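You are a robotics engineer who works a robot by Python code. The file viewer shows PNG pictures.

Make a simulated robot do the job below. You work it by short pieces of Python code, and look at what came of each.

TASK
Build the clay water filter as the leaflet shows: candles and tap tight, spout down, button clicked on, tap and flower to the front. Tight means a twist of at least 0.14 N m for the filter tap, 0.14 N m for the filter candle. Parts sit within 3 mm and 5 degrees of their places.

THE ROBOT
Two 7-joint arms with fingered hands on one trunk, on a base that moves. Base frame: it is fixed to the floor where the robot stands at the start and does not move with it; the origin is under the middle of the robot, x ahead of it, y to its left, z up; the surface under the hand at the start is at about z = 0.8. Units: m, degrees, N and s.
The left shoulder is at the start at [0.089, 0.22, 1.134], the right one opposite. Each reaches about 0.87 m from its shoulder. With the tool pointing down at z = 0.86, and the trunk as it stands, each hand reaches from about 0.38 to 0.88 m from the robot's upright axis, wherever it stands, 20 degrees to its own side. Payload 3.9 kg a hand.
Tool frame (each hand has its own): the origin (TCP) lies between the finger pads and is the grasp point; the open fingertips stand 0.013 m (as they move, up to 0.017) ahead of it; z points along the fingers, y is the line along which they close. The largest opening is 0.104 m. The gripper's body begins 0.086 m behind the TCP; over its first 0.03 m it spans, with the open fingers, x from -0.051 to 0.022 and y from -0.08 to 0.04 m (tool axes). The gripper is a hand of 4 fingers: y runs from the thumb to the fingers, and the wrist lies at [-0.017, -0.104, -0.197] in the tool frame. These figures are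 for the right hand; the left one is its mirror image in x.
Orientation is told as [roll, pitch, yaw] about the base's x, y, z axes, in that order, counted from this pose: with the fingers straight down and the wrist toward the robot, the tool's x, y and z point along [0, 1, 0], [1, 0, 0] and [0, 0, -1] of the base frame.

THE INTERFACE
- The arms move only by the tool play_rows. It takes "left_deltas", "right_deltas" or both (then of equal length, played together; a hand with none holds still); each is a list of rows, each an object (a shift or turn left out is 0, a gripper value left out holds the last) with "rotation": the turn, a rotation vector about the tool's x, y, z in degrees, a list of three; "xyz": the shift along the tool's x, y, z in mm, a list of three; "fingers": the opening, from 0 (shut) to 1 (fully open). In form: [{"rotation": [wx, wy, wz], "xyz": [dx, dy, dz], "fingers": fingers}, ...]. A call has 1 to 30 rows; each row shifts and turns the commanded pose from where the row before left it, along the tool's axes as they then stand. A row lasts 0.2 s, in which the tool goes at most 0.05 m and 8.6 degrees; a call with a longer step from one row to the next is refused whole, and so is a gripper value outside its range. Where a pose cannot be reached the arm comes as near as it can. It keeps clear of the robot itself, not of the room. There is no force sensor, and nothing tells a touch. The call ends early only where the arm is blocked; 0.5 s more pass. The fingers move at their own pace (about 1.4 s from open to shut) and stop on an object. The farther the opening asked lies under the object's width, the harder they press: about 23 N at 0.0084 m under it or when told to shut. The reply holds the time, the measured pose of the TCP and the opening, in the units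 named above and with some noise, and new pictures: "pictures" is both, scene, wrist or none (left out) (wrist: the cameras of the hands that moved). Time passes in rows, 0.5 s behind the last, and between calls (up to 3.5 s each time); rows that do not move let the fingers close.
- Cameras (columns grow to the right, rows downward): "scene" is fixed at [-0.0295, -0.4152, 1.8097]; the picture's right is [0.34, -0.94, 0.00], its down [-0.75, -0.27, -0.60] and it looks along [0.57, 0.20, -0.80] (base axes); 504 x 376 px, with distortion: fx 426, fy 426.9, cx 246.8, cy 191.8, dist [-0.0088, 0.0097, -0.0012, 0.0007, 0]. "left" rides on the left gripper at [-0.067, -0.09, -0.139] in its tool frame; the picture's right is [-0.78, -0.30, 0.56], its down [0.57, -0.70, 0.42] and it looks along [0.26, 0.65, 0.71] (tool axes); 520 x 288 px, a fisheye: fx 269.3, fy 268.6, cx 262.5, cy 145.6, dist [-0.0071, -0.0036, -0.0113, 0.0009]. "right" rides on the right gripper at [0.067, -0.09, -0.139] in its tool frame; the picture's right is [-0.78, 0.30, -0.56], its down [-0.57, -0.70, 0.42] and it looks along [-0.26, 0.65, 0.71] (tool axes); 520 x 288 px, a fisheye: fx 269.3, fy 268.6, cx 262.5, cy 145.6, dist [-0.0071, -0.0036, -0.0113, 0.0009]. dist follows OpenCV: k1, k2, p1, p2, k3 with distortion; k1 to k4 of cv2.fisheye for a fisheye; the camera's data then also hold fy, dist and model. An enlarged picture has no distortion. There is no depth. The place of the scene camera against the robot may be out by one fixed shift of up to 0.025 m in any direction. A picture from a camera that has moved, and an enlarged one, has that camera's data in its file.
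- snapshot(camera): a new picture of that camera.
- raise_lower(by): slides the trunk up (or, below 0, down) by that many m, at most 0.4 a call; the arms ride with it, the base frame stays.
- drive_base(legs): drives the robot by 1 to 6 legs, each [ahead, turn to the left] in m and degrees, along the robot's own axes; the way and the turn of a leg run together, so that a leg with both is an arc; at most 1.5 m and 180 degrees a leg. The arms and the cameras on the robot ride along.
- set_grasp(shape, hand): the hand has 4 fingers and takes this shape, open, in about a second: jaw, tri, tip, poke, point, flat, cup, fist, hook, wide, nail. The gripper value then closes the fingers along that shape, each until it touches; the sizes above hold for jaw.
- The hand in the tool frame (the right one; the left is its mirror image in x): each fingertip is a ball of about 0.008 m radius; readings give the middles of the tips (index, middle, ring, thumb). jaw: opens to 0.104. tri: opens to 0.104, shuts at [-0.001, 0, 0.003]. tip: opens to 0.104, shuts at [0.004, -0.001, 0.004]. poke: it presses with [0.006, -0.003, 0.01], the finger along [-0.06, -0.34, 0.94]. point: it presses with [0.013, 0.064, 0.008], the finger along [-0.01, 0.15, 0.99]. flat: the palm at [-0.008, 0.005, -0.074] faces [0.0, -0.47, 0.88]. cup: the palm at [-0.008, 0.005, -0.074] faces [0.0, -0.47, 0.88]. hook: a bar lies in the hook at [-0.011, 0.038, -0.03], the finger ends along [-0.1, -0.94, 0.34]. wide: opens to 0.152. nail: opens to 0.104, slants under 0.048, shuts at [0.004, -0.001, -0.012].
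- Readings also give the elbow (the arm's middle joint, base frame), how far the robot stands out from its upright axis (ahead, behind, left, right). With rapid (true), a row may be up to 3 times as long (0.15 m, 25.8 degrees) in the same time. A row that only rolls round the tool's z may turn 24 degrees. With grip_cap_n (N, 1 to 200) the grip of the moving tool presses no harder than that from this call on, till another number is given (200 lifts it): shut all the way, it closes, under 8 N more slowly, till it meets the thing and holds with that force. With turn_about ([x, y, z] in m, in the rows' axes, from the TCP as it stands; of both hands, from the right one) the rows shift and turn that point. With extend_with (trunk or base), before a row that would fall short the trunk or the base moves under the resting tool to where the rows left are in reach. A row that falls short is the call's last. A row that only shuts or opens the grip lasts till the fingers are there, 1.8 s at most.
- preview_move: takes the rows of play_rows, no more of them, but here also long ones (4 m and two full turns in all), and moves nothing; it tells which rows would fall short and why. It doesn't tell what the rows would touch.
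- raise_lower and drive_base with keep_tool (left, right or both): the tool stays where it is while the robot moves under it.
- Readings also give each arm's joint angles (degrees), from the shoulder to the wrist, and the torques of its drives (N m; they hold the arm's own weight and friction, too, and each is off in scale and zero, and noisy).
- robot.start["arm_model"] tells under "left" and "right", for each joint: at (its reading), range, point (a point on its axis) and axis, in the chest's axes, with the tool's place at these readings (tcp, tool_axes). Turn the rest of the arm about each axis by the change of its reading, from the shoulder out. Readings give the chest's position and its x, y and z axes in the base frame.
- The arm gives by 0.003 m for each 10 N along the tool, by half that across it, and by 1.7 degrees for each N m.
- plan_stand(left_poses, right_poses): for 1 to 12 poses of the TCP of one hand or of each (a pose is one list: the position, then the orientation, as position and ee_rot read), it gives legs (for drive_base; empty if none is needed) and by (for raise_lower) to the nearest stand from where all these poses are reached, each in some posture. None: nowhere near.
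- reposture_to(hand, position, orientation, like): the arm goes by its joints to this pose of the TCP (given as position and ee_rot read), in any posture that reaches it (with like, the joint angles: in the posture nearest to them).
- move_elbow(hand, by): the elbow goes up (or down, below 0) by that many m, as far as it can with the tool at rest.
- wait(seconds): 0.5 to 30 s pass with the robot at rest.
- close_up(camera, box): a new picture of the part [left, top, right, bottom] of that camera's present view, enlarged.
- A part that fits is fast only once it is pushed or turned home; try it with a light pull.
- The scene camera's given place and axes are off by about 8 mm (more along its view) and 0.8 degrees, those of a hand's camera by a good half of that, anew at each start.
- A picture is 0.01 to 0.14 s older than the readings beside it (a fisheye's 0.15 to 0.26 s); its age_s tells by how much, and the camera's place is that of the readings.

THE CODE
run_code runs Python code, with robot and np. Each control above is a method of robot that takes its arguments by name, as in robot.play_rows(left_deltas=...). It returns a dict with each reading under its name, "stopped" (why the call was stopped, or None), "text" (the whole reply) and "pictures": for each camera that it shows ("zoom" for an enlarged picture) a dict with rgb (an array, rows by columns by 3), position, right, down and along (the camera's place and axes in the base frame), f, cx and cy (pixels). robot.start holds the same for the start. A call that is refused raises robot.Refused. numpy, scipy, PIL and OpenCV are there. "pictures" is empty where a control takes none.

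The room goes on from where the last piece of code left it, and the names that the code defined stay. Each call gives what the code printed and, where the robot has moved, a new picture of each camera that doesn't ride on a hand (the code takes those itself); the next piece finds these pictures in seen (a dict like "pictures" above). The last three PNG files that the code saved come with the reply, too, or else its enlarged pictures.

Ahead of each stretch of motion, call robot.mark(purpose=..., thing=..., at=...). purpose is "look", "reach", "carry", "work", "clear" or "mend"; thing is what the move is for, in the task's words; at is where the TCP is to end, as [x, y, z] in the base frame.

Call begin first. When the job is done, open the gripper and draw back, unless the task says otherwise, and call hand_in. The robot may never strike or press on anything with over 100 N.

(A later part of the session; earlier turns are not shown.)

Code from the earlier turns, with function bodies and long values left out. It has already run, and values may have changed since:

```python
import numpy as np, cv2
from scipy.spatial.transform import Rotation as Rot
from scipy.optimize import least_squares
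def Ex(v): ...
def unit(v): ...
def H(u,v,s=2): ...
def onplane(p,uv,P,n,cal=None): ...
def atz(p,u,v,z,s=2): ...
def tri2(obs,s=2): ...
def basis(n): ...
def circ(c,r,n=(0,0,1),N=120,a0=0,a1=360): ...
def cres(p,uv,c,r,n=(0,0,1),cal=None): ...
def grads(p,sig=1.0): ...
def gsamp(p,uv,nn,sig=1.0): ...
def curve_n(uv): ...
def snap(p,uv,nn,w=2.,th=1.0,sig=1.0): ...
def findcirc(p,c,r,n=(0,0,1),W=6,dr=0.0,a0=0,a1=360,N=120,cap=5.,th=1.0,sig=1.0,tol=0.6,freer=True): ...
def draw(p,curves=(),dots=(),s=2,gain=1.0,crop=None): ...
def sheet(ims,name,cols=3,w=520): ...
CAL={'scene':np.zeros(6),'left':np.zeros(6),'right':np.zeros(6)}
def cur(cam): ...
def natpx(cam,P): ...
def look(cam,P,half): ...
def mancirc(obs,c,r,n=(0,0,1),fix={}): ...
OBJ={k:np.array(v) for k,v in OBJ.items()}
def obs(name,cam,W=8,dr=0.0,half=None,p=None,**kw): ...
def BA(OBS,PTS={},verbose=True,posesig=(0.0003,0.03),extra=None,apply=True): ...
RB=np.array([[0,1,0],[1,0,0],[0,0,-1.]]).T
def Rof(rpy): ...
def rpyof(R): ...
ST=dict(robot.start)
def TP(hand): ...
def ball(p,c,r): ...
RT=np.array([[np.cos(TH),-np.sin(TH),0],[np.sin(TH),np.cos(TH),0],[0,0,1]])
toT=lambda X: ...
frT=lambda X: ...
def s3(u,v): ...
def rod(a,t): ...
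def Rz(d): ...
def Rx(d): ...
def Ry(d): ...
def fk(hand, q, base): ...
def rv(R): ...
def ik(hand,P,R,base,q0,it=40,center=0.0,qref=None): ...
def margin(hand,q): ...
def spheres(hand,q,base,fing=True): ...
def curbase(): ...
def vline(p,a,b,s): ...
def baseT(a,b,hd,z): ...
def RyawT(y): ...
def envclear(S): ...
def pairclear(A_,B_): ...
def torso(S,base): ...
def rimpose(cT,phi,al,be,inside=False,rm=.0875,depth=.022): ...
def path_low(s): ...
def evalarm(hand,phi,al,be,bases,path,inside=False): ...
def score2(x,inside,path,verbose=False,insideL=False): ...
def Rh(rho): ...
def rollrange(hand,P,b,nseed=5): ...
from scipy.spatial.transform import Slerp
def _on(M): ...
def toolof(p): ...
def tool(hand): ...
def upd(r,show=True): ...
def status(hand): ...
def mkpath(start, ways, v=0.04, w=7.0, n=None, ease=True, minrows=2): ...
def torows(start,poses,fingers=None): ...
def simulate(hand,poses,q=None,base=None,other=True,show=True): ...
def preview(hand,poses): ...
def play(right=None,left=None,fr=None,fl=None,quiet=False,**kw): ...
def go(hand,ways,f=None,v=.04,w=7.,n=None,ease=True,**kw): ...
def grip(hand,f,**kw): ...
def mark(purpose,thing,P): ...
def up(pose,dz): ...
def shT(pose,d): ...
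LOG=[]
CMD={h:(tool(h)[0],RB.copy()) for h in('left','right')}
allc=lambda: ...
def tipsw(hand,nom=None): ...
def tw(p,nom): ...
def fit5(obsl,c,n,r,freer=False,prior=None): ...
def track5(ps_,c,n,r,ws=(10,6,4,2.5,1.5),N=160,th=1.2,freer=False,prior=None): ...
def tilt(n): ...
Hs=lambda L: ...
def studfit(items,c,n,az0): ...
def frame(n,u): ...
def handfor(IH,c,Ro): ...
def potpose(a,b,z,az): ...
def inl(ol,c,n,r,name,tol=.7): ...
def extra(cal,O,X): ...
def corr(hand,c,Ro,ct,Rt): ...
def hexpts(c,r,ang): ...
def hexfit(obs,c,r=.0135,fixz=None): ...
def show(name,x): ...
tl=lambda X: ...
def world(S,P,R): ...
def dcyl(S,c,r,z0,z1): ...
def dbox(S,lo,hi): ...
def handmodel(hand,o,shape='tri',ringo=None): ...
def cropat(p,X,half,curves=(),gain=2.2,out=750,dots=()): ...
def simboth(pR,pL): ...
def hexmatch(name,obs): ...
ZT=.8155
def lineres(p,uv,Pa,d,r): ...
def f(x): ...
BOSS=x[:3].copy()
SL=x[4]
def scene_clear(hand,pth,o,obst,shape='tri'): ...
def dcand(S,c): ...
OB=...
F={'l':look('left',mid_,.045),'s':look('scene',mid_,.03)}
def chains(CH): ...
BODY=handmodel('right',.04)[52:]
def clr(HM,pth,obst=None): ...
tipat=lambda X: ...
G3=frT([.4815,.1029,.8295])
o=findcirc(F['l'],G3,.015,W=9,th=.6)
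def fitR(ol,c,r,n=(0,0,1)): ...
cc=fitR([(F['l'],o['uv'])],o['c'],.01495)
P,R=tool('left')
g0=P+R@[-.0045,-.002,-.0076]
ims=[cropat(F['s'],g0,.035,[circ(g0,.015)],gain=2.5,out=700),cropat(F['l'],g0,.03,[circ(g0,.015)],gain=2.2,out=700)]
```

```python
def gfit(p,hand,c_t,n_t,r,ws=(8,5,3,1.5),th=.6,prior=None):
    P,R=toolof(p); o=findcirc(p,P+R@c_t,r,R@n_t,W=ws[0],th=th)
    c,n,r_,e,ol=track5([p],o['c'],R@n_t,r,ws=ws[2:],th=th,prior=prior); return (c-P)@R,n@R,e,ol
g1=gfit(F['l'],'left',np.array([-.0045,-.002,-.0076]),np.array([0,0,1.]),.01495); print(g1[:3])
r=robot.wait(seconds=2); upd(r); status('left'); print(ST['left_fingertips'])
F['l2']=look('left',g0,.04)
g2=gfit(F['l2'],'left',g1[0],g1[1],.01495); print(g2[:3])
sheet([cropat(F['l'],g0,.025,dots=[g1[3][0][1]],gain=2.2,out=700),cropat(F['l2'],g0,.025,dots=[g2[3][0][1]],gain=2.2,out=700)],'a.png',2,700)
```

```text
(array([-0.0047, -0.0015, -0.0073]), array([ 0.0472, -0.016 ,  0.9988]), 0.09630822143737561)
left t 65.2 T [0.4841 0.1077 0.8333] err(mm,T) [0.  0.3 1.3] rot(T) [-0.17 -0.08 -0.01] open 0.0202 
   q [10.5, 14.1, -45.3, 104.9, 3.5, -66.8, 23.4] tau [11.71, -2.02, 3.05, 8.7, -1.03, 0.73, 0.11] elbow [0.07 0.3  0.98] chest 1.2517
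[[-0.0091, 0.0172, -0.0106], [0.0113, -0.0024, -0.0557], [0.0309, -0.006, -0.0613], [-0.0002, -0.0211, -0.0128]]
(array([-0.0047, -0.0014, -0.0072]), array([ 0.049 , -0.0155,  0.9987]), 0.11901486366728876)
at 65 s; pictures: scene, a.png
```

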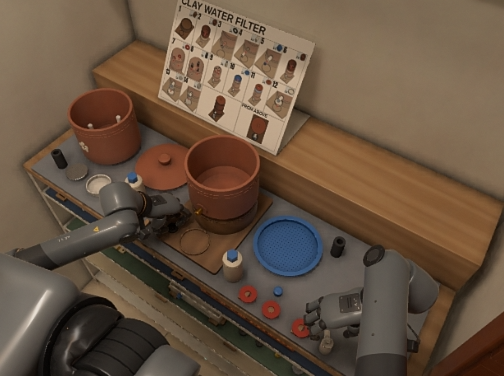

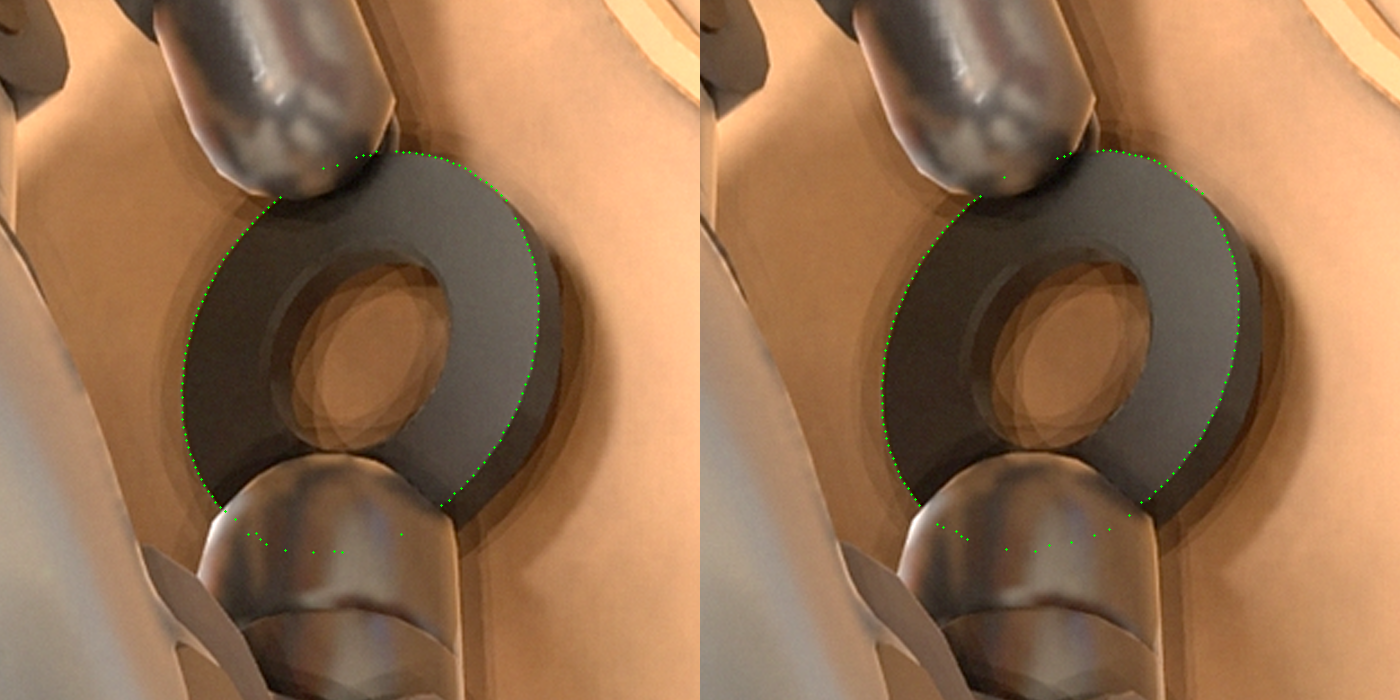

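```python
def nailmodel(hand,o):
    h=o/2+.008; k=(h-.028)/.01
    S=np.vstack([chains([([(.012,.029,-.08),(.012,.050+.004*k,-.042),(.011,h+.014,-.021),(.009,h,-.012)],[.011,.011,.010,.008]),
     ([(-.012,.033,-.083),(-.012,.032,-.033),(-.011,0.006,-.031),(-.011,-.003,-.05)],[.011,.011,.01,.008]),
     ([(-.038,.029,-.082),(-.034,.024,-.035),(-.031,-.002,-.035),(-.03,-.007,-.055)],[.011,.011,.01,.008]),
     ([(.008,-.026,-.092),(.006,-.034,-.072),(.004,-.047,-.052),(0,-h-.02,-.021),(0,-h,-.013)],[.016,.018,.0135,.0105,.009])]),BODY])
    return S*[-1,1,1,1] if hand=='left' else S
OB['plate']=lambda S:dbox(S,[.442,-.064,0],[.72,.13,.825])
def alignz(R,n_t,d):
    # smallest turn of R that brings the tool vector n_t onto d
    a=R@unit(n_t); v=np.cross(a,d); return Ex(unit(v)*np.arctan2(np.linalg.norm(v),a@d))@R if np.linalg.norm(v)>1e-9 else R
gc,gn=g2[0],g2[1]; dS=RT[:,0]
for rho in (15,40,65,90):
    Rq=alignz(Rh(rho),gn,dS); pre=(BOSS-dS*(SL+.014)-Rq@gc,Rq)
    ways=[shT(CMD['left'],[-.003,-.008,.03]),(frT([.478,.065,.91]),Slerp([0,1],Rot.from_matrix([CMD['left'][1],Rq]))(.55).as_matrix()),pre]
    pth=mkpath(CMD['left'],ways,v=.015,w=6); print(rho,end=' '); simulate('left',pth+[shT(pre,[.027,0,0])]); print(clr(nailmodel('left',.021),pth)); preview('left',pth+[shT(pre,[.027,0,0])])
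```

```text
15 sim left rows 21 ikerr 0.0000 margin 31 env 0.004 torso -0.019 other 0.325 [  26.   18.  -69.   64. -121.  -70.  135.]
{'slB': (13.3, 0), 'pot': (2.6, 2), 'plate': (16.4, 0), 'table': (25.9, 0), 'stud': (11.6, 19)}
preview: every row is in reach
left 
40 sim left rows 21 ikerr 0.0000 margin 30 env 0.003 torso -0.006 other 0.322 [  29.   27.  -71.   76. -122.  -55.  117.]
{'slB': (13.3, 0), 'pot': (2.5, 2), 'plate': (16.5, 0), 'table': (26.0, 0), 'stud': (6.8, 6)}
preview: every row is in reach
left 
65 sim left rows 22 ikerr 0.0000 margin 30 env 0.013 torso 0.026 other 0.318 [  32.   34.  -71.   86. -119.  -37.   95.]
{'slB': (13.3, 0), 'pot': (2.5, 2), 'plate': (16.6, 0), 'table': (26.1, 0), 'stud': (2.2, 6)}
preview: every row is in reach
left 
90 sim left rows 24 ikerr 0.0000 margin 30 env 0.042 torso 0.052 other 0.312 [  28.   35.  -66.   93. -105.  -16.   59.]
{'slB': (13.3, 0), 'pot': (2.5, 2), 'plate': (16.6, 0), 'table': (26.1, 0), 'stud': (-1.0, 6)}
preview: every row is in reach
left
at 65 s; pictures: scene
```

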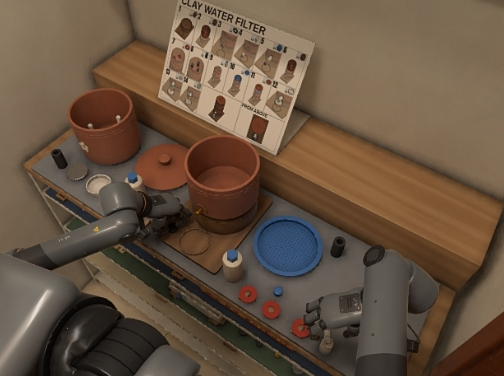

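```python
Rq=alignz(Rh(85),gn,dS); pre=(BOSS-dS*(SL+.014)-Rq@gc,Rq)
ways=[shT(CMD['left'],[-.016,-.002,.025]),(frT([.462,.07,.905]),Slerp([0,1],Rot.from_matrix([CMD['left'][1],Rq]))(.55).as_matrix()),pre]
pth=mkpath(CMD['left'],ways,v=.015,w=6); simulate('left',pth+[shT(pre,[.027,0,0])]); print(clr(nailmodel('left',.021),pth))
mark('carry','tap gasket',shT(pre,[.027,0,0])[0])
play(left=pth); print(ST['left_fingertips'])
P,R=tool('left'); g0=P+R@gc; mid_=(g0+BOSS)/2
F={'l':look('left',mid_,.04),'s':look('scene',mid_,.03)}
cs=[circ(g0,.015,R@gn),circ(g0,.0078,R@gn),circ(BOSS,.0167,dS),circ(BOSS-dS*(SL-.001),.007,dS)]
draw(F['l'],cs,gain=1.6).save('a.png'); cropat(F['s'],mid_,.04,cs,gain=1.7,out=1000).save('b.png')
```

```text
sim left rows 23 ikerr 0.0000 margin 27 env 0.034 torso 0.036 other 0.316 [  30.   36.  -68.   92. -109.  -20.   69.]
{'slB': (12.6, 0), 'pot': (9.8, 0), 'plate': (15.9, 0), 'table': (25.4, 0), 'stud': (12.5, 21)}
left t 70.1 T [0.5006 0.0313 0.9353] err(mm,T) [-0.3  0.6  0.7] rot(T) [-0.32  0.13 -0.01] open 0.0198 
   q [24.1, 37.4, -65.2, 97.2, -111.8, -18.8, 67.3] tau [12.35, 2.03, 6.44, 6.73, 0.73, -0.99, 0.0] elbow [0.11 0.41 1.04] chest 1.2514
[[-0.0088, 0.0163, -0.0116], [0.0113, -0.0024, -0.0557], [0.0299, -0.0046, -0.0628], [-0.0009, -0.0211, -0.012]]
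at 70 s; pictures: scene, a.png, b.png
```

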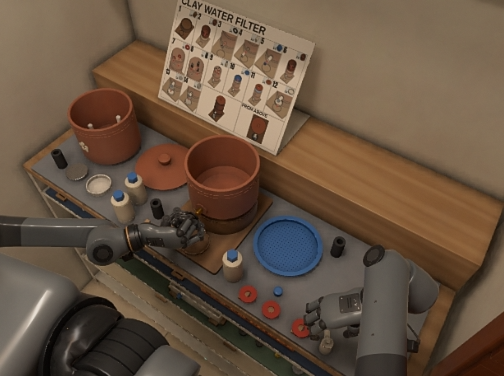

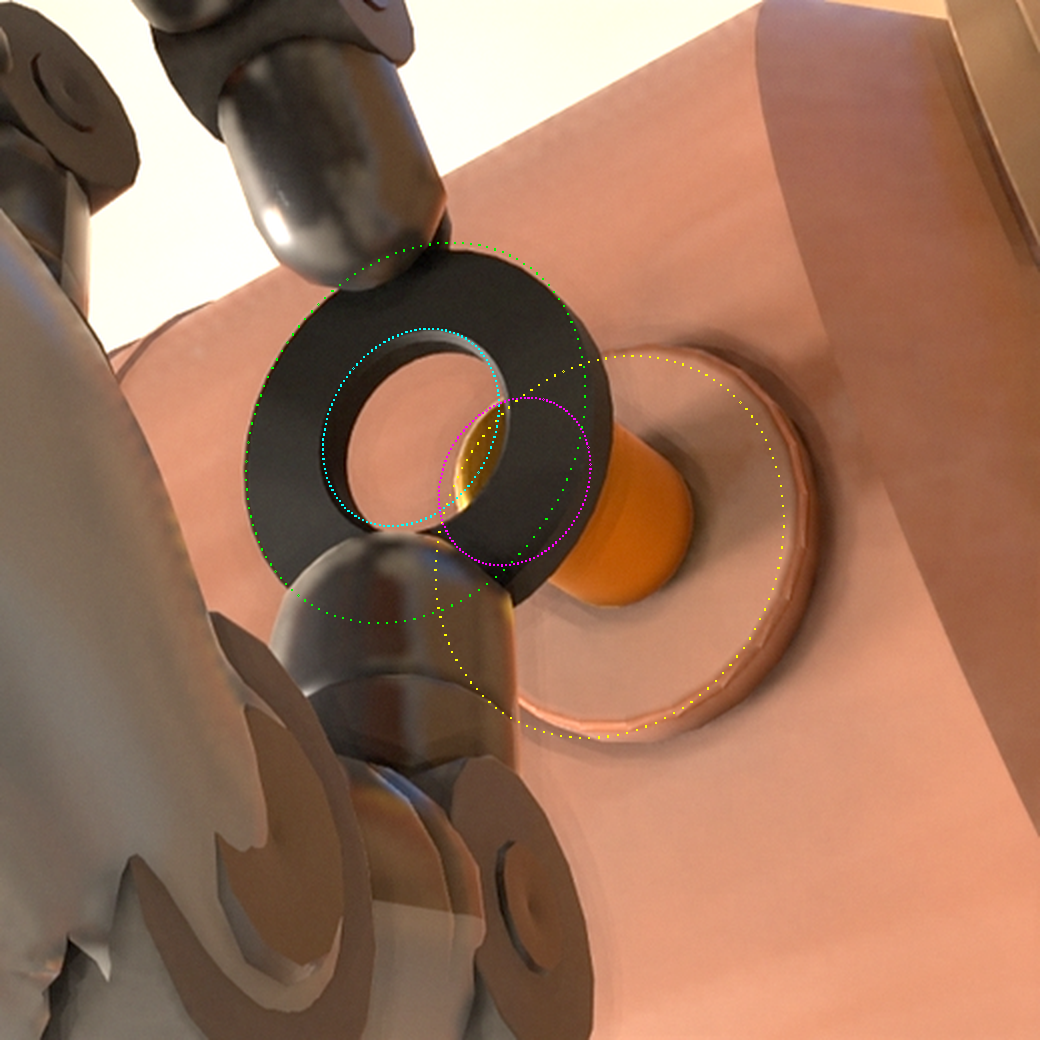

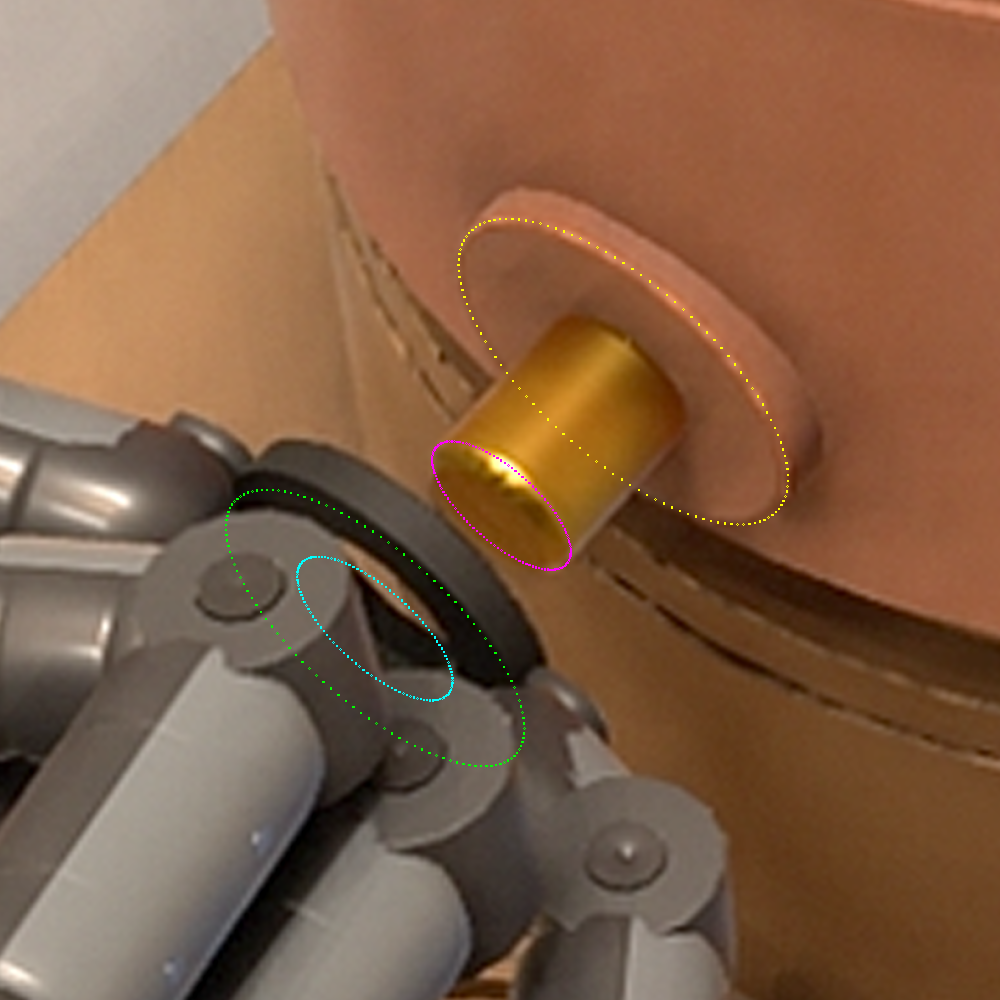

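```python
KEEP={'g_l':F['l'],'g_s':F['s']}
cs_=cropat(F['s'],mid_,.04,gain=1.7,out=1000).pic; fl=F['l']
A1=lambda L:np.array(L,float)
def relfit(parts,hand,x0,sig,dsig=.0012,show=True):
    # parts: function(x,cal)->residuals ; the hand camera may shift by dsig
    def f(z):
        cal=dict(CAL); cal[hand]=CAL[hand]+np.r_[z[:3]*dsig,0,0,0]
        return np.r_[z,parts(x0+z[3:]*sig,cal)]
    s=least_squares(f,np.zeros(3+len(x0)),loss='soft_l1',f_scale=2)
    C=np.linalg.inv(s.jac.T@s.jac)[3:,3:]*np.outer(sig,sig)
    if show: print('cam shift',s.x[:3]*dsig*1000,'res',np.round(s.fun[3+len(x0):],1))
    return x0+s.x[3:]*sig,C
def parts(x,cal):
    B=frT(x[:3]); G=frT(x[3:6]); n=frT(unit([1,x[6],x[7]])); rb=x[8]
    return np.concatenate([cres(fl,Hs([(650,447),(693,515),(665,580),(612,605),(560,587)]),B,.007,dS,cal)/.6,
      cres(fl,Hs([(790,450),(793,560),(720,680),(600,722),(520,700),(640,347),(740,383)]),B,rb,dS,cal)/1.2,
      cres(fl,Hs([(454,480),(470,432)]),B-dS*(SL-.001),.007,dS,cal)/1.,
      cres(fl,Hs([(245,470),(270,360),(320,297),(270,568),(480,253),(560,300)]),G,.015,n,cal)/.6,
      cres(fl,Hs([(345,465),(380,382),(445,352),(360,515)]),G+n*.003,.0077,n,cal)/1.,
      cres(fl,Hs([(510,420),(480,490),(490,362)]),G,.0077,n,cal)/1.,
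      cres(fl,Hs([(613,420),(595,510),(540,585),(590,335)]),G+n*.0032,.015,n,cal)/1.,
      cres(cs_,A1([(300,439),(400,500),(500,600),(543,665)]),G+n*.0032,.015,n)/3,cres(cs_,A1([(250,475),(330,490),(420,570),(510,690)]),G,.015,n)/4,
      cres(cs_,A1([(432,470),(470,452),(570,530),(555,572)]),B-dS*(SL-.001),.007,dS)/4,cres(cs_,A1([(590,315),(650,350),(686,410)]),B,.007,dS)/3,
      lineres(cs_,[(450,432),(545,332),(580,555),(680,435)],B,dS,.007)/3])
x0=np.r_[toT(BOSS),toT(g0),0,0,.0167]; sig=np.r_[[.001]*3,[.003]*3,.05,.05,.0005]
x,C=relfit(parts,'left',x0,sig); J=np.hstack([-np.eye(3),np.eye(3),np.zeros((3,3))])
print(x,'\ngasket-boss mm',(x[3:6]-x[:3])*1000,'+-',np.sqrt(np.diag(J@C@J.T))*1000)
```

```text
cam shift [-0.778   1.0203 -0.2159] res [ 3.1  0.9 -0.8 -1.4  2.2  0.2  0.6  1.4 -0.2  0.6 -1.2 -2.2  0.2 -0.9 -2.3  1.3  2.   1.1 -0.9 -0.1 -1.2 -1.9 -1.4  0.2  1.6 -0.5  1.1 -0.3 -0.2 -1.  -0.2
  0.8 -0.6 -0.5  0.7 -1.7  1.2 -0.4 -0.6 -0.  -0.8  1.7 -0.2 -0.1  0.7 -1.   0.6 -0.2  0.8 -1.3]
[ 0.5243  0.0319  0.9296  0.4944  0.033   0.9323 -0.0699  0.0806  0.0166] 
gasket-boss mm [-29.8399   1.1004   2.6563] +- [0.1871 0.151  0.1056]
at 70 s; pictures: none, as the robot has not moved
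```

```python
BOSS=frT(x[:3]); G=frT(x[3:6]); n=frT(unit([1,x[6]*.6,x[7]*.6]))
D=alignz(np.eye(3),n,dS); Pc,Rc=CMD['left']
tgt=BOSS-dS*(SL+.0055)
go('left',[(tgt+D@(Pc-G),D@Rc)],n=3,ease=False)
g0=tgt; mid_=(g0+BOSS)/2
F={'l':look('left',mid_,.035),'s':look('scene',mid_,.03)}; KEEP['g2_l']=F['l']; KEEP['g2_s']=F['s']
cs=[circ(g0,.015,dS),circ(g0,.0078,dS),circ(BOSS,.0167,dS),circ(BOSS-dS*(SL-.001),.007,dS)]
draw(F['l'],cs,gain=1.9).save('a.png'); im=cropat(F['s'],mid_,.03,cs,gain=1.9,out=1000); im.save('b.png'); cs_=im.pic; fl=F['l']
```

```text
left t 71.2 T [0.5095 0.029  0.9326] err(mm,T) [ 0.9 -0.8  1. ] rot(T) [-0.03 -0.32 -0.12] open 0.0198 
   q [20.1, 33.7, -60.9, 96.4, -107.7, -14.7, 60.2] tau [11.39, 1.35, 5.32, 7.34, 0.62, -1.05, 0.07] elbow [0.1  0.39 1.02] chest 1.2514
at 71 s; pictures: scene, a.png, b.png
```

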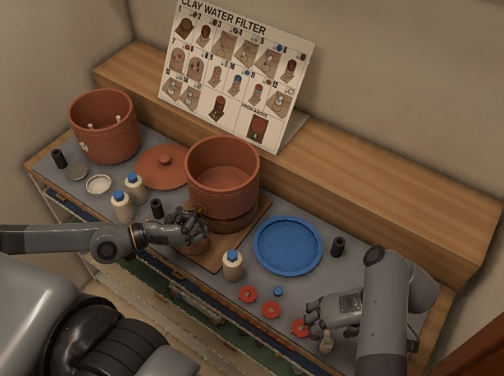

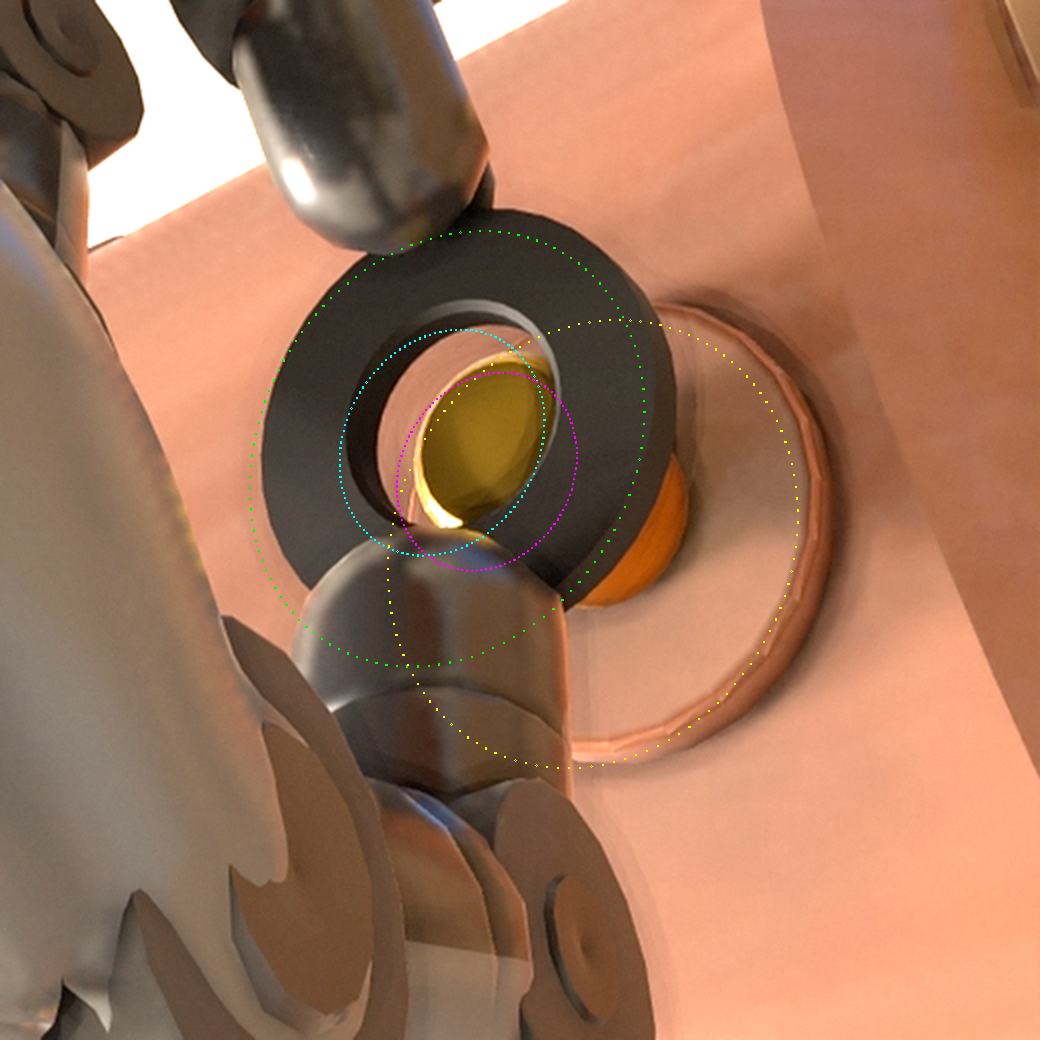

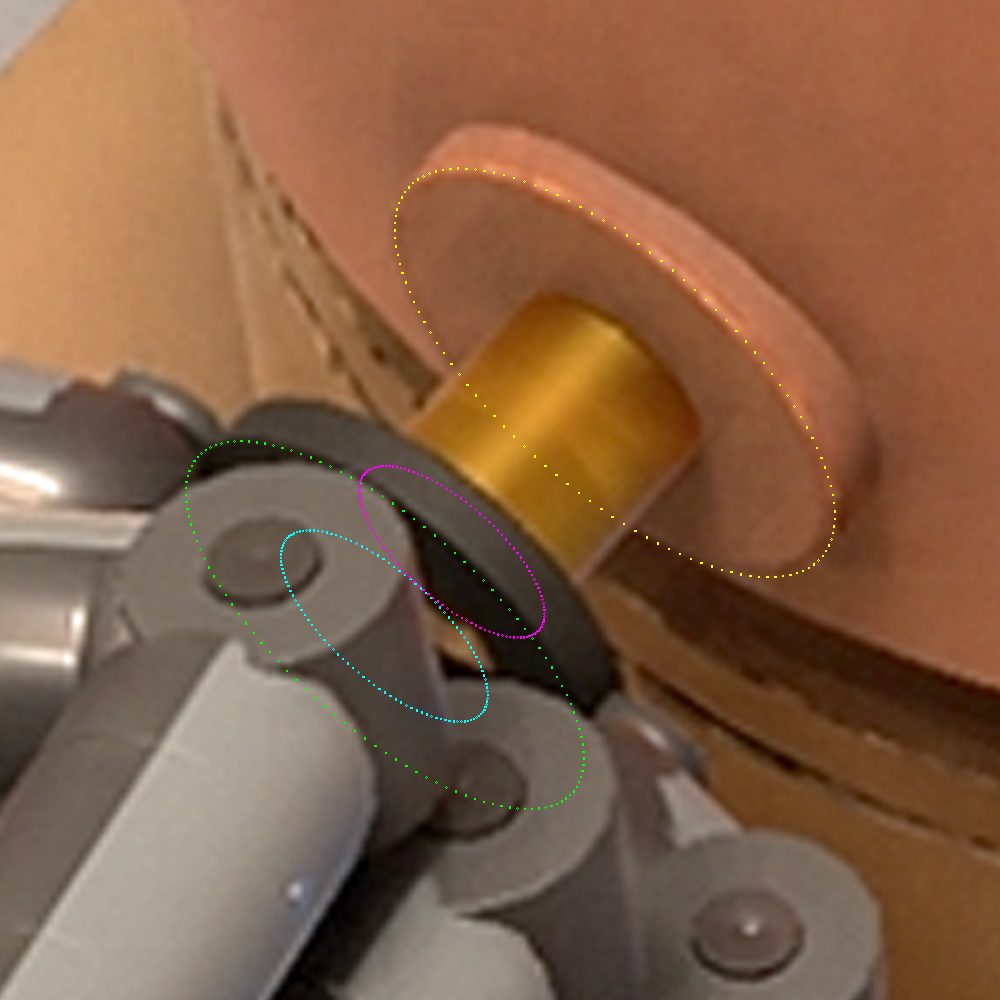

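```python
def parts(x,cal):
    B=frT(x[:3]); G=frT(x[3:6]); n=frT(unit([1,x[6],x[7]])); rb=x[8]
    return np.concatenate([cres(fl,Hs([(688,505),(662,572),(605,606),(680,465)]),B,.007,dS,cal)/.8,
      cres(fl,Hs([(812,460),(798,580),(735,690),(660,738),(590,750),(680,310),(775,370)]),B,rb,dS,cal)/1.2,
      cres(fl,Hs([(414,462),(440,392),(505,353),(430,515)]),B-dS*(SL-.001),.007,dS,cal)/1.,
      cres(fl,Hs([(261,450),(290,345),(350,270),(290,562),(505,209),(590,248)]),G,.015,n,cal)/.6,
      cres(fl,Hs([(377,440),(410,362),(485,323),(395,505)]),G+n*.003,.0077,n,cal)/1.,
      cres(fl,Hs([(556,395),(535,470),(530,335)]),G,.0077,n,cal)/1.,
      cres(fl,Hs([(677,410),(660,495),(600,580),(650,300)]),G+n*.0032,.015,n,cal)/1.,
      cres(cs_,A1([(290,399),(400,428),(500,497),(600,615)]),G+n*.0032,.015,n)/3,cres(cs_,A1([(240,440),(350,460),(470,540),(570,655)]),G,.015,n)/5,
      cres(cs_,A1([(565,293),(650,342),(698,420)]),B,.007,dS)/3,
      lineres(cs_,[(420,422),(510,317),(575,575),(692,445)],B,dS,.007)/3])
x0=np.r_[toT(BOSS),toT(g0),0,0,.0167]
x,C=relfit(parts,'left',x0,sig); print(x,'\ngasket-boss mm',(x[3:6]-x[:3])*1000)
d=x[3:6]-x[:3]
if np.hypot(d[1],d[2])<.0012:
    c_=CMD['left']; w1=shT(c_,[.002,-d[1],-d[2]]); w2=shT(c_,[-d[0]-.0045,-d[1],-d[2]])
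    go('left',[w1,w2],v=.004)
    F={'l':look('left',BOSS,.035),'s':look('scene',BOSS,.03)}
    sheet([cropat(F['l'],BOSS,.03,gain=1.9,out=780),cropat(F['s'],BOSS,.03,gain=1.9,out=780)],'a.png',2,780); print(ST['left_fingertips'])
```

```text
cam shift [-0.6629  1.3701 -0.909 ] res [ 0.2 -1.  -1.7  0.8 -0.3 -1.2  1.8  1.7  0.3 -1.8 -0.2 -0.1  0.6  0.4 -1.3  1.2  0.8 -0.8 -0.   1.1 -4.4 -1.1 -0.3  0.1 -1.6  0.   0.5 -1.3  0.5  1.  -0.8
  1.2 -1.3  0.4  0.9 -0.5 -1.  -0.3  0.2  0.  -0.1  1.  -0.7 -2.4 -0.8 -2.8 -3. ]
[ 0.5243  0.0323  0.9291  0.5033  0.0311  0.9299 -0.0101  0.0236  0.0169] 
gasket-boss mm [-20.9884  -1.1426   0.764 ]
at 71 s; pictures: none, as the robot has not moved
```

```python
c_=CMD['left']; w1=shT(c_,[.001,-d[1]*.7,-d[2]*.8]); w2=shT(c_,[-d[0]-.0042,-d[1]*.7,-d[2]*.8])
play(left=[w1]+mkpath(w1,[w2],v=.004))
F={'l':look('left',BOSS,.035),'s':look('scene',BOSS,.03)}
sheet([cropat(F['l'],BOSS,.03,gain=1.9,out=780),cropat(F['s'],BOSS,.03,gain=1.9,out=780)],'a.png',2,780); print(ST['left_fingertips'])
```

```text
left t 73.1 T [0.5249 0.0307 0.9316] err(mm,T) [-0.5  0.1  0.6] rot(T) [-0.05 -0.26 -0.19] open 0.0197 
   q [23.3, 33.0, -61.8, 93.6, -108.0, -15.1, 63.0] tau [12.5, 1.47, 6.34, 7.03, 0.65, -0.97, 0.12] elbow [0.11 0.39 1.02] chest 1.2514
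[[-0.0088, 0.0163, -0.0116], [0.0113, -0.0024, -0.0557], [0.0299, -0.0046, -0.0628], [-0.0009, -0.0211, -0.012]]
at 73 s; pictures: scene, a.png
```

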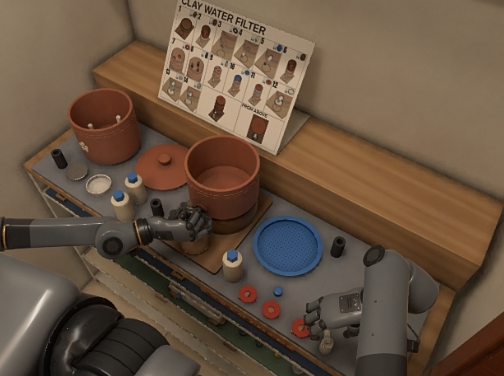

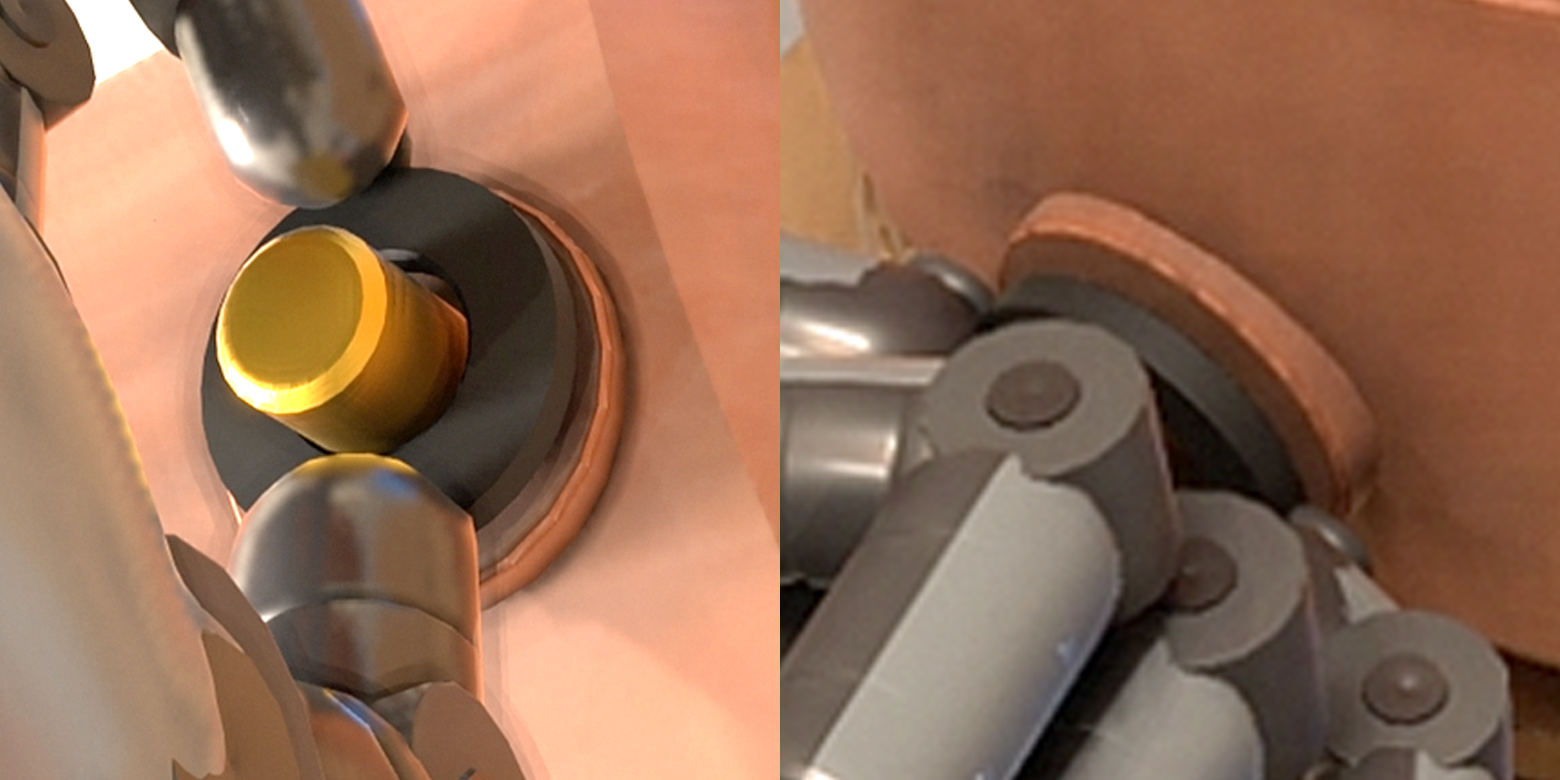

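```python
go('left',[shT(CMD['left'],[.0015,0,0])],n=1,settle=1)
wait_L=(frT([.565,.225,1.06]),RyawT(-72))
mark('clear','tap gasket',wait_L[0])
grip('left',.36,grip_cap_n=200)
c_=CMD['left']
ways=[shT(c_,[-.035,0,0]),(frT([.48,.12,1.0]),Slerp([0,1],Rot.from_matrix([c_[1],wait_L[1]]))(.45).as_matrix()),wait_L]
pth=mkpath(c_,ways,v=.03,w=8); simulate('left',pth); print(clr(nailmodel('left',.038),pth)); preview('left',pth)
F={'l':look('left',BOSS,.035)}; cropat(F['l'],BOSS,.035,gain=1.9,out=700).save('a.png')
```

```text
left t 73.7 T [0.5278 0.0306 0.9327] err(mm,T) [ 0.8 -0.   1.7] rot(T) [-0.02 -0.38 -0.09] open 0.0197 
   q [23.6, 33.0, -61.7, 93.4, -107.9, -15.1, 63.1] tau [12.86, 1.08, 6.49, 6.96, 0.57, -1.1, 0.08] elbow [0.11 0.39 1.03] chest 1.2514
left t 74.9 T [0.5278 0.0306 0.9323] err(mm,T) [ 0.8 -0.   1.3] rot(T) [-0.   -0.36 -0.11] open 0.0369 
   q [23.6, 33.0, -61.8, 93.4, -107.9, -15.1, 63.1] tau [12.5, 1.1, 6.12, 7.4, 0.64, -0.97, 0.08] elbow [0.11 0.39 1.03] chest 1.2514
   tips [[-0.0099, 0.025, -0.0107], [0.0111, -0.0039, -0.0471], [0.0293, -0.007, -0.0548], [-0.001, -0.0281, -0.0129]]
sim left rows 14 ikerr 0.0001 margin 11 env 0.048 torso 0.089 other 0.326 [ 89.  59. -83.  90. 127. -55. -48.]
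{'pot': (19.9, 0), 'stud': (9.2, 0)}
preview: every row is in reach
left
at 75 s; pictures: scene, a.png
```

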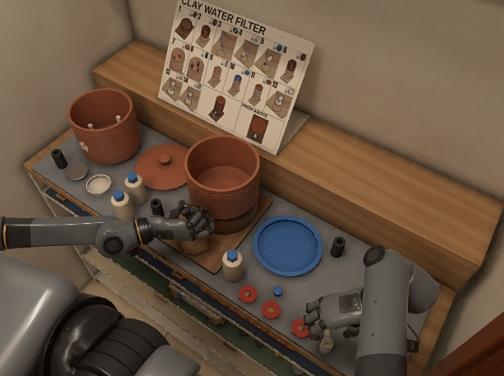

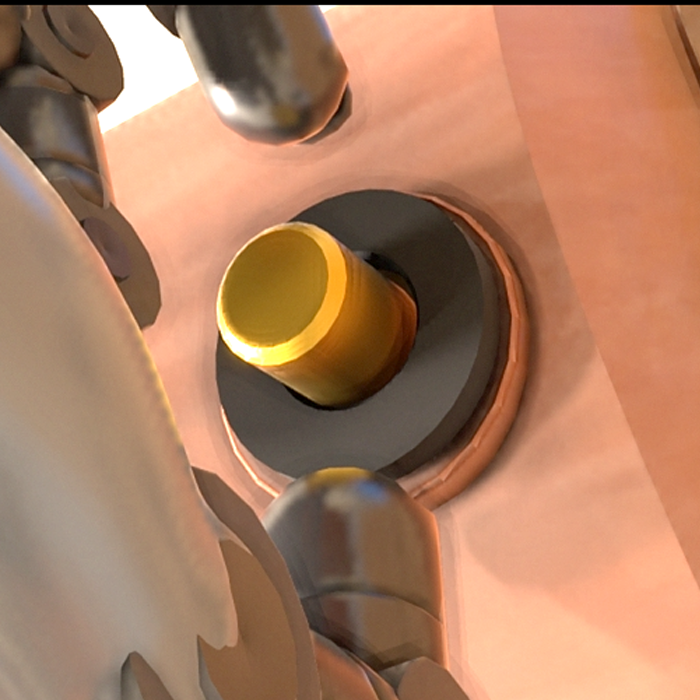

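```python
def qtraj(hand,poses,q=None,base=None,step=1,center=.02):
    q=np.array(ST[hand+'_joint angles']) if q is None else q; b=curbase() if base is None else base; Q=[]
    for P,R in poses: q,e=ik(hand,P,R,b,q,it=15,center=center); Q.append(np.r_[q,e*1000])
    print(np.round(np.array(Q)[::step]).astype(int)); return q
ways=[shT(c_,[-.035,0,0]),(frT([.47,.07,.955]),RyawT(-65)@Rx(-25)@Ry(-35)),(frT([.50,.17,1.02]),RyawT(-60)@Ry(-10)),wait_L]
print([np.round(np.degrees(np.linalg.norm(rv(a[1].T@b[1])))) for a,b in zip(ways,ways[1:])], toT(ways[1][1][:,2]))
ways=[shT(c_,[-.035,0,0]),(frT([.465,.06,.94]),RT@Ry(-45)@Rz(-70)@RB),(frT([.49,.16,1.0]),RT@Ry(-10)@Rz(-60)@RB),wait_L]
print([np.round(np.degrees(np.linalg.norm(rv(a[1].T@b[1])))) for a,b in zip(ways,ways[1:])], toT(ways[1][1][:,2]))
pth=mkpath(c_,ways,v=.03,w=8); simulate('left',pth); print(clr(nailmodel('left',.038),pth)); qtraj('left',pth); preview('left',pth)
TC=OBJ['tap_top'].copy(); TC[2]+=.0013
F['tap']=look('right',TC[:3]-[0,0,.015],.045); KEEP['tap_r']=F['tap']
draw(F['tap'],[circ(TC[:3],.013),circ(np.r_[TC[:2],ZT],.013),circ(OBJ['w3'][:3],.022)],gain=1.8).save('a.png')
```

```text
[np.float64(116.0), np.float64(36.0), np.float64(16.0)] [-0.3735 -0.5562 -0.7424]
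[np.float64(42.0), np.float64(36.0), np.float64(16.0)] [ 0.7071 -0.     -0.7071]
sim left rows 17 ikerr 0.0000 margin 15 env 0.048 torso 0.084 other 0.327 [ 83.  58. -76.  91. 122. -58. -45.]
{'pot': (19.5, 0), 'stud': (9.8, 0)}
[[  21   33  -61   96 -107  -15   60    0]
 [  17   35  -61   99 -106  -15   57    0]
 [   6   29  -51  102  -94   -4   40    0]
 [ -11   11  -32  106 -118   22   49    0]
 [ -15    5  -27  110 -129   33   61    0]
 [ -15    1  -23  113 -136   43   71    0]
 [ -14   -2  -20  115 -140   52   80    0]
 [ -11   -3  -17  116 -143   61   89    0]
 [  -5   -4  -13  117 -146   70   98    0]
 [   2   -3   -8  116 -146   80  106    0]
 [  10   -2   -3  112 -144   90  114    0]
 [  18    0    1  107 -143   97  120    0]
 [  25    4    3  101 -139  101  121    0]
 [  32    7    4   93 -135  103  120    0]
 [  39   10    5   83 -132  105  118    0]
 [  45   13    4   74 -129  106  116    0]
 [  48   15    3   70 -127  106  115    0]]
preview: every row is in reach
left
at 75 s; pictures: scene, a.png
```

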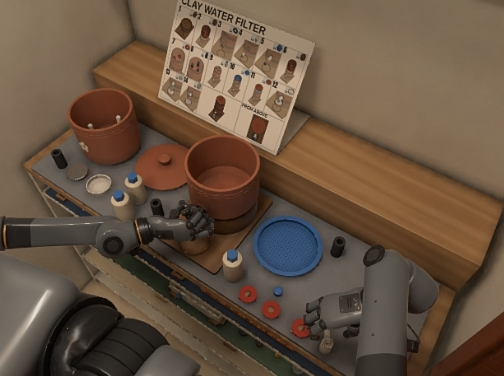

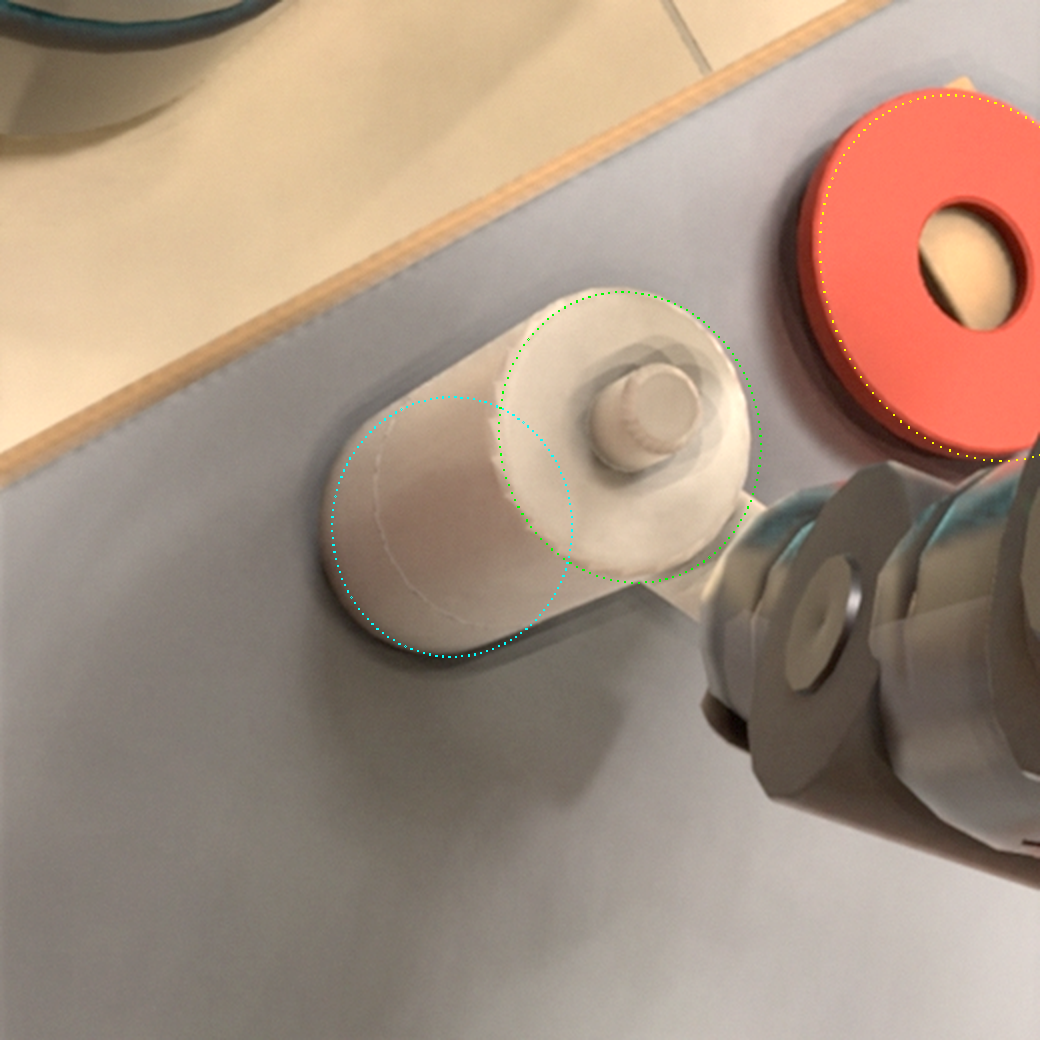

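```python
def jway(hand,q0,q1,N=8,base=None,bulge=None):
    b=curbase() if base is None else base; out=[]
    for t in np.linspace(0,1,N+1)[1:]:
        q=np.array(q0)*(1-t)+np.array(q1)*t+(0 if bulge is None else np.array(bulge)*np.sin(np.pi*t)); out.append(fk(hand,q,b)[:2])
    return out
b=curbase(); qa,e=ik('left',*ways[0],b,np.array(ST['left_joint angles']))
qb,e=ik('left',*wait_L,b,np.array([55,30,-55,85,75,-80,-15.])); print(qa,qb,e)
jw=jway('left',qa,qb,8); print(np.array([toT(w[0]) for w in jw]))
pth=mkpath(c_,[ways[0]]+jw[:-1]+[wait_L],v=.03,w=8); simulate('left',pth); print(clr(nailmodel('left',.038),pth)); qtraj('left',pth,step=2); preview('left',pth);
```

```text
[  16.9236   34.6007  -60.3506   99.2308 -106.7763  -14.5186   57.1552] [ 56.3942  43.8396 -36.8974  91.4049  92.3632 -80.8748 -37.6563] 5.047835331825465e-05
[[0.5616 0.1046 0.9813]
 [0.6156 0.1873 1.0111]
 [0.6492 0.2621 1.019 ]
 [0.6621 0.3138 1.011 ]
 [0.6575 0.3328 0.9987]
 [0.6387 0.318  0.9959]
 [0.6078 0.2775 1.0143]
 [0.565  0.225  1.06  ]]
sim left rows 25 ikerr 0.0000 margin 33 env 0.049 torso 0.109 other 0.326 [ 56.  43. -36.  91.  91. -82. -38.]
{'pot': (-34.5, 6), 'stud': (1.2, 3)}
[[  21   33  -61   96 -107  -15   60    0]
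 [  15   34  -59   99 -104  -16   54    0]
 [  13   30  -50   99  -96  -13   48    0]
 [  11   24  -43   97  -79  -12   30    0]
 [  16   26  -43   97  -60  -21   19    0]
 [  22   29  -44   97  -43  -30   14    0]
 [  28   32  -44   96  -25  -40    9    0]
 [  35   37  -44   95   -1  -50    2    0]
 [  42   39  -43   94   24  -58   -7    0]
 [  46   41  -41   93   45  -66  -17    0]
 [  50   41  -38   92   64  -73  -26    0]
 [  52   41  -34   92   80  -80  -34    0]
 [  54   40  -32   91   88  -85  -38    0]]
preview: every row is in reach
left
at 75 s; pictures: scene
```

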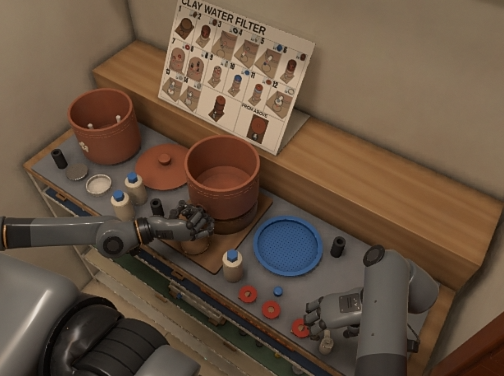

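```python
wait_L=(frT([.555,.235,1.06]),RyawT(-62))
SL2=lambda A_,B_,t:Slerp([0,1],Rot.from_matrix([A_,B_]))(t).as_matrix()
ways=[shT(c_,[-.03,0,0]),(frT([.465,.08,.935]),SL2(c_[1],RyawT(-15),.45)),(frT([.48,.16,.99]),SL2(c_[1],RyawT(-25),.88)),wait_L]
pth=mkpath(c_,ways,v=.03,w=8); simulate('left',pth); print(clr(nailmodel('left',.038),pth)); qtraj('left',pth,step=2); preview('left',pth);
```

```text
sim left rows 19 ikerr 0.0000 margin 14 env 0.047 torso 0.041 other 0.307 [ 47.  39. -26.  98.  79. -85. -27.]
{'pot': (19.0, 0), 'stud': (9.5, 0)}
[[  21   33  -61   96 -107  -15   60    0]
 [   6   28  -52  101  -96   -8   41    0]
 [   7   30  -61  109  -57  -25   15    0]
 [   8   31  -62  116  -40  -38   12    0]
 [   9   31  -60  123  -24  -50   11    0]
 [  13   32  -53  128   -3  -62   10    0]
 [  19   32  -42  129   18  -74   12    0]
 [  26   36  -32  125   43  -78    2    0]
 [  38   38  -26  111   68  -82  -17    0]
 [  47   38  -25   98   78  -86  -28    0]]
preview: every row is in reach
left
at 75 s; pictures: scene
```

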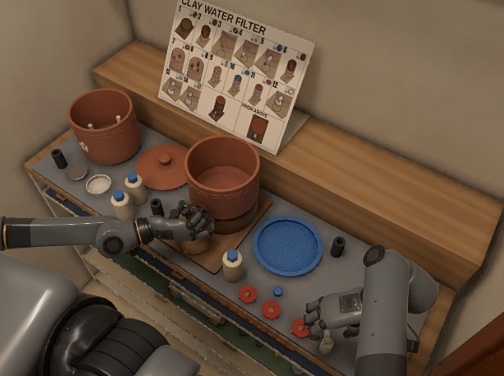

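```python
ways[0]=(shT(c_,[-.03,0,0])[0],c_[1]@Rz(-14))
pth=mkpath(c_,ways,v=.03,w=8); qtraj('left',pth[:6])
play(left=pth,settle=0)
Rt=RyawT(121)
x,e=mancirc([(F['tap'],[(610,288),(751,440),(635,582),(491,430),(530,320),(715,340)])],TC[:3],.013,fix={2:TC[2]}); print(toT(x[:3]),x[3],e,toT(TC[:3]))
TC[:2]=(TC[:2]+x[:2])/2
tap_t=np.array([-.0006,.001,.0035])
GT=(np.r_[TC[:2],.8425]-Rt@tap_t,Rt)
mark('reach','filter tap',GT[0])
r=robot.set_grasp(shape='tri',hand='right'); upd(r); print(ST['right_fingertips'])
F['l']=look('left',BOSS,.04); F['s']=look('scene',BOSS,.03); KEEP['st_l']=F['l']; KEEP['st_s']=F['s']
cs=[circ(BOSS-dS*.004,.015,dS),circ(BOSS,.0167,dS),circ(BOSS-dS*(SL-.001),.007,dS)]
sheet([cropat(F['l'],BOSS,.03,cs,gain=1.5,out=780),cropat(F['s'],BOSS,.03,cs,gain=1.9,out=780)],'a.png',2,780)
```

```text
[[  24   34  -63   94 -108  -18   66    0]
 [  24   35  -66   95 -110  -24   72    0]
 [  22   35  -67   96 -109  -28   76    0]
 [  14   33  -61  100  -99  -22   63    0]
 [   4   28  -56  104  -81  -18   41    0]
 [   3   27  -58  110  -58  -24   21    0]]
left t 79.3 T [0.5562 0.2353 1.061 ] err(mm,T) [1.2 0.3 1. ] rot(T) [ 0.08  0.17 -0.39] open 0.0371 
   q [45.9, 35.6, -23.1, 97.8, 76.2, -88.6, -28.5] tau [19.86, 5.22, 7.52, 5.01, -0.26, 0.57, 0.09] elbow [0.21 0.41 1.12] chest 1.2526
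[ 0.4357 -0.3801  0.8575] 0.013050611895763618 0.75 [ 0.4364 -0.3794  0.8575]
[[0.0127, 0.057, 0.0034], [-0.0109, 0.0593, 0.0036], [-0.0295, -0.0076, -0.0494], [0.0006, -0.0598, 0.0008]]
at 80 s; pictures: scene, a.png
```

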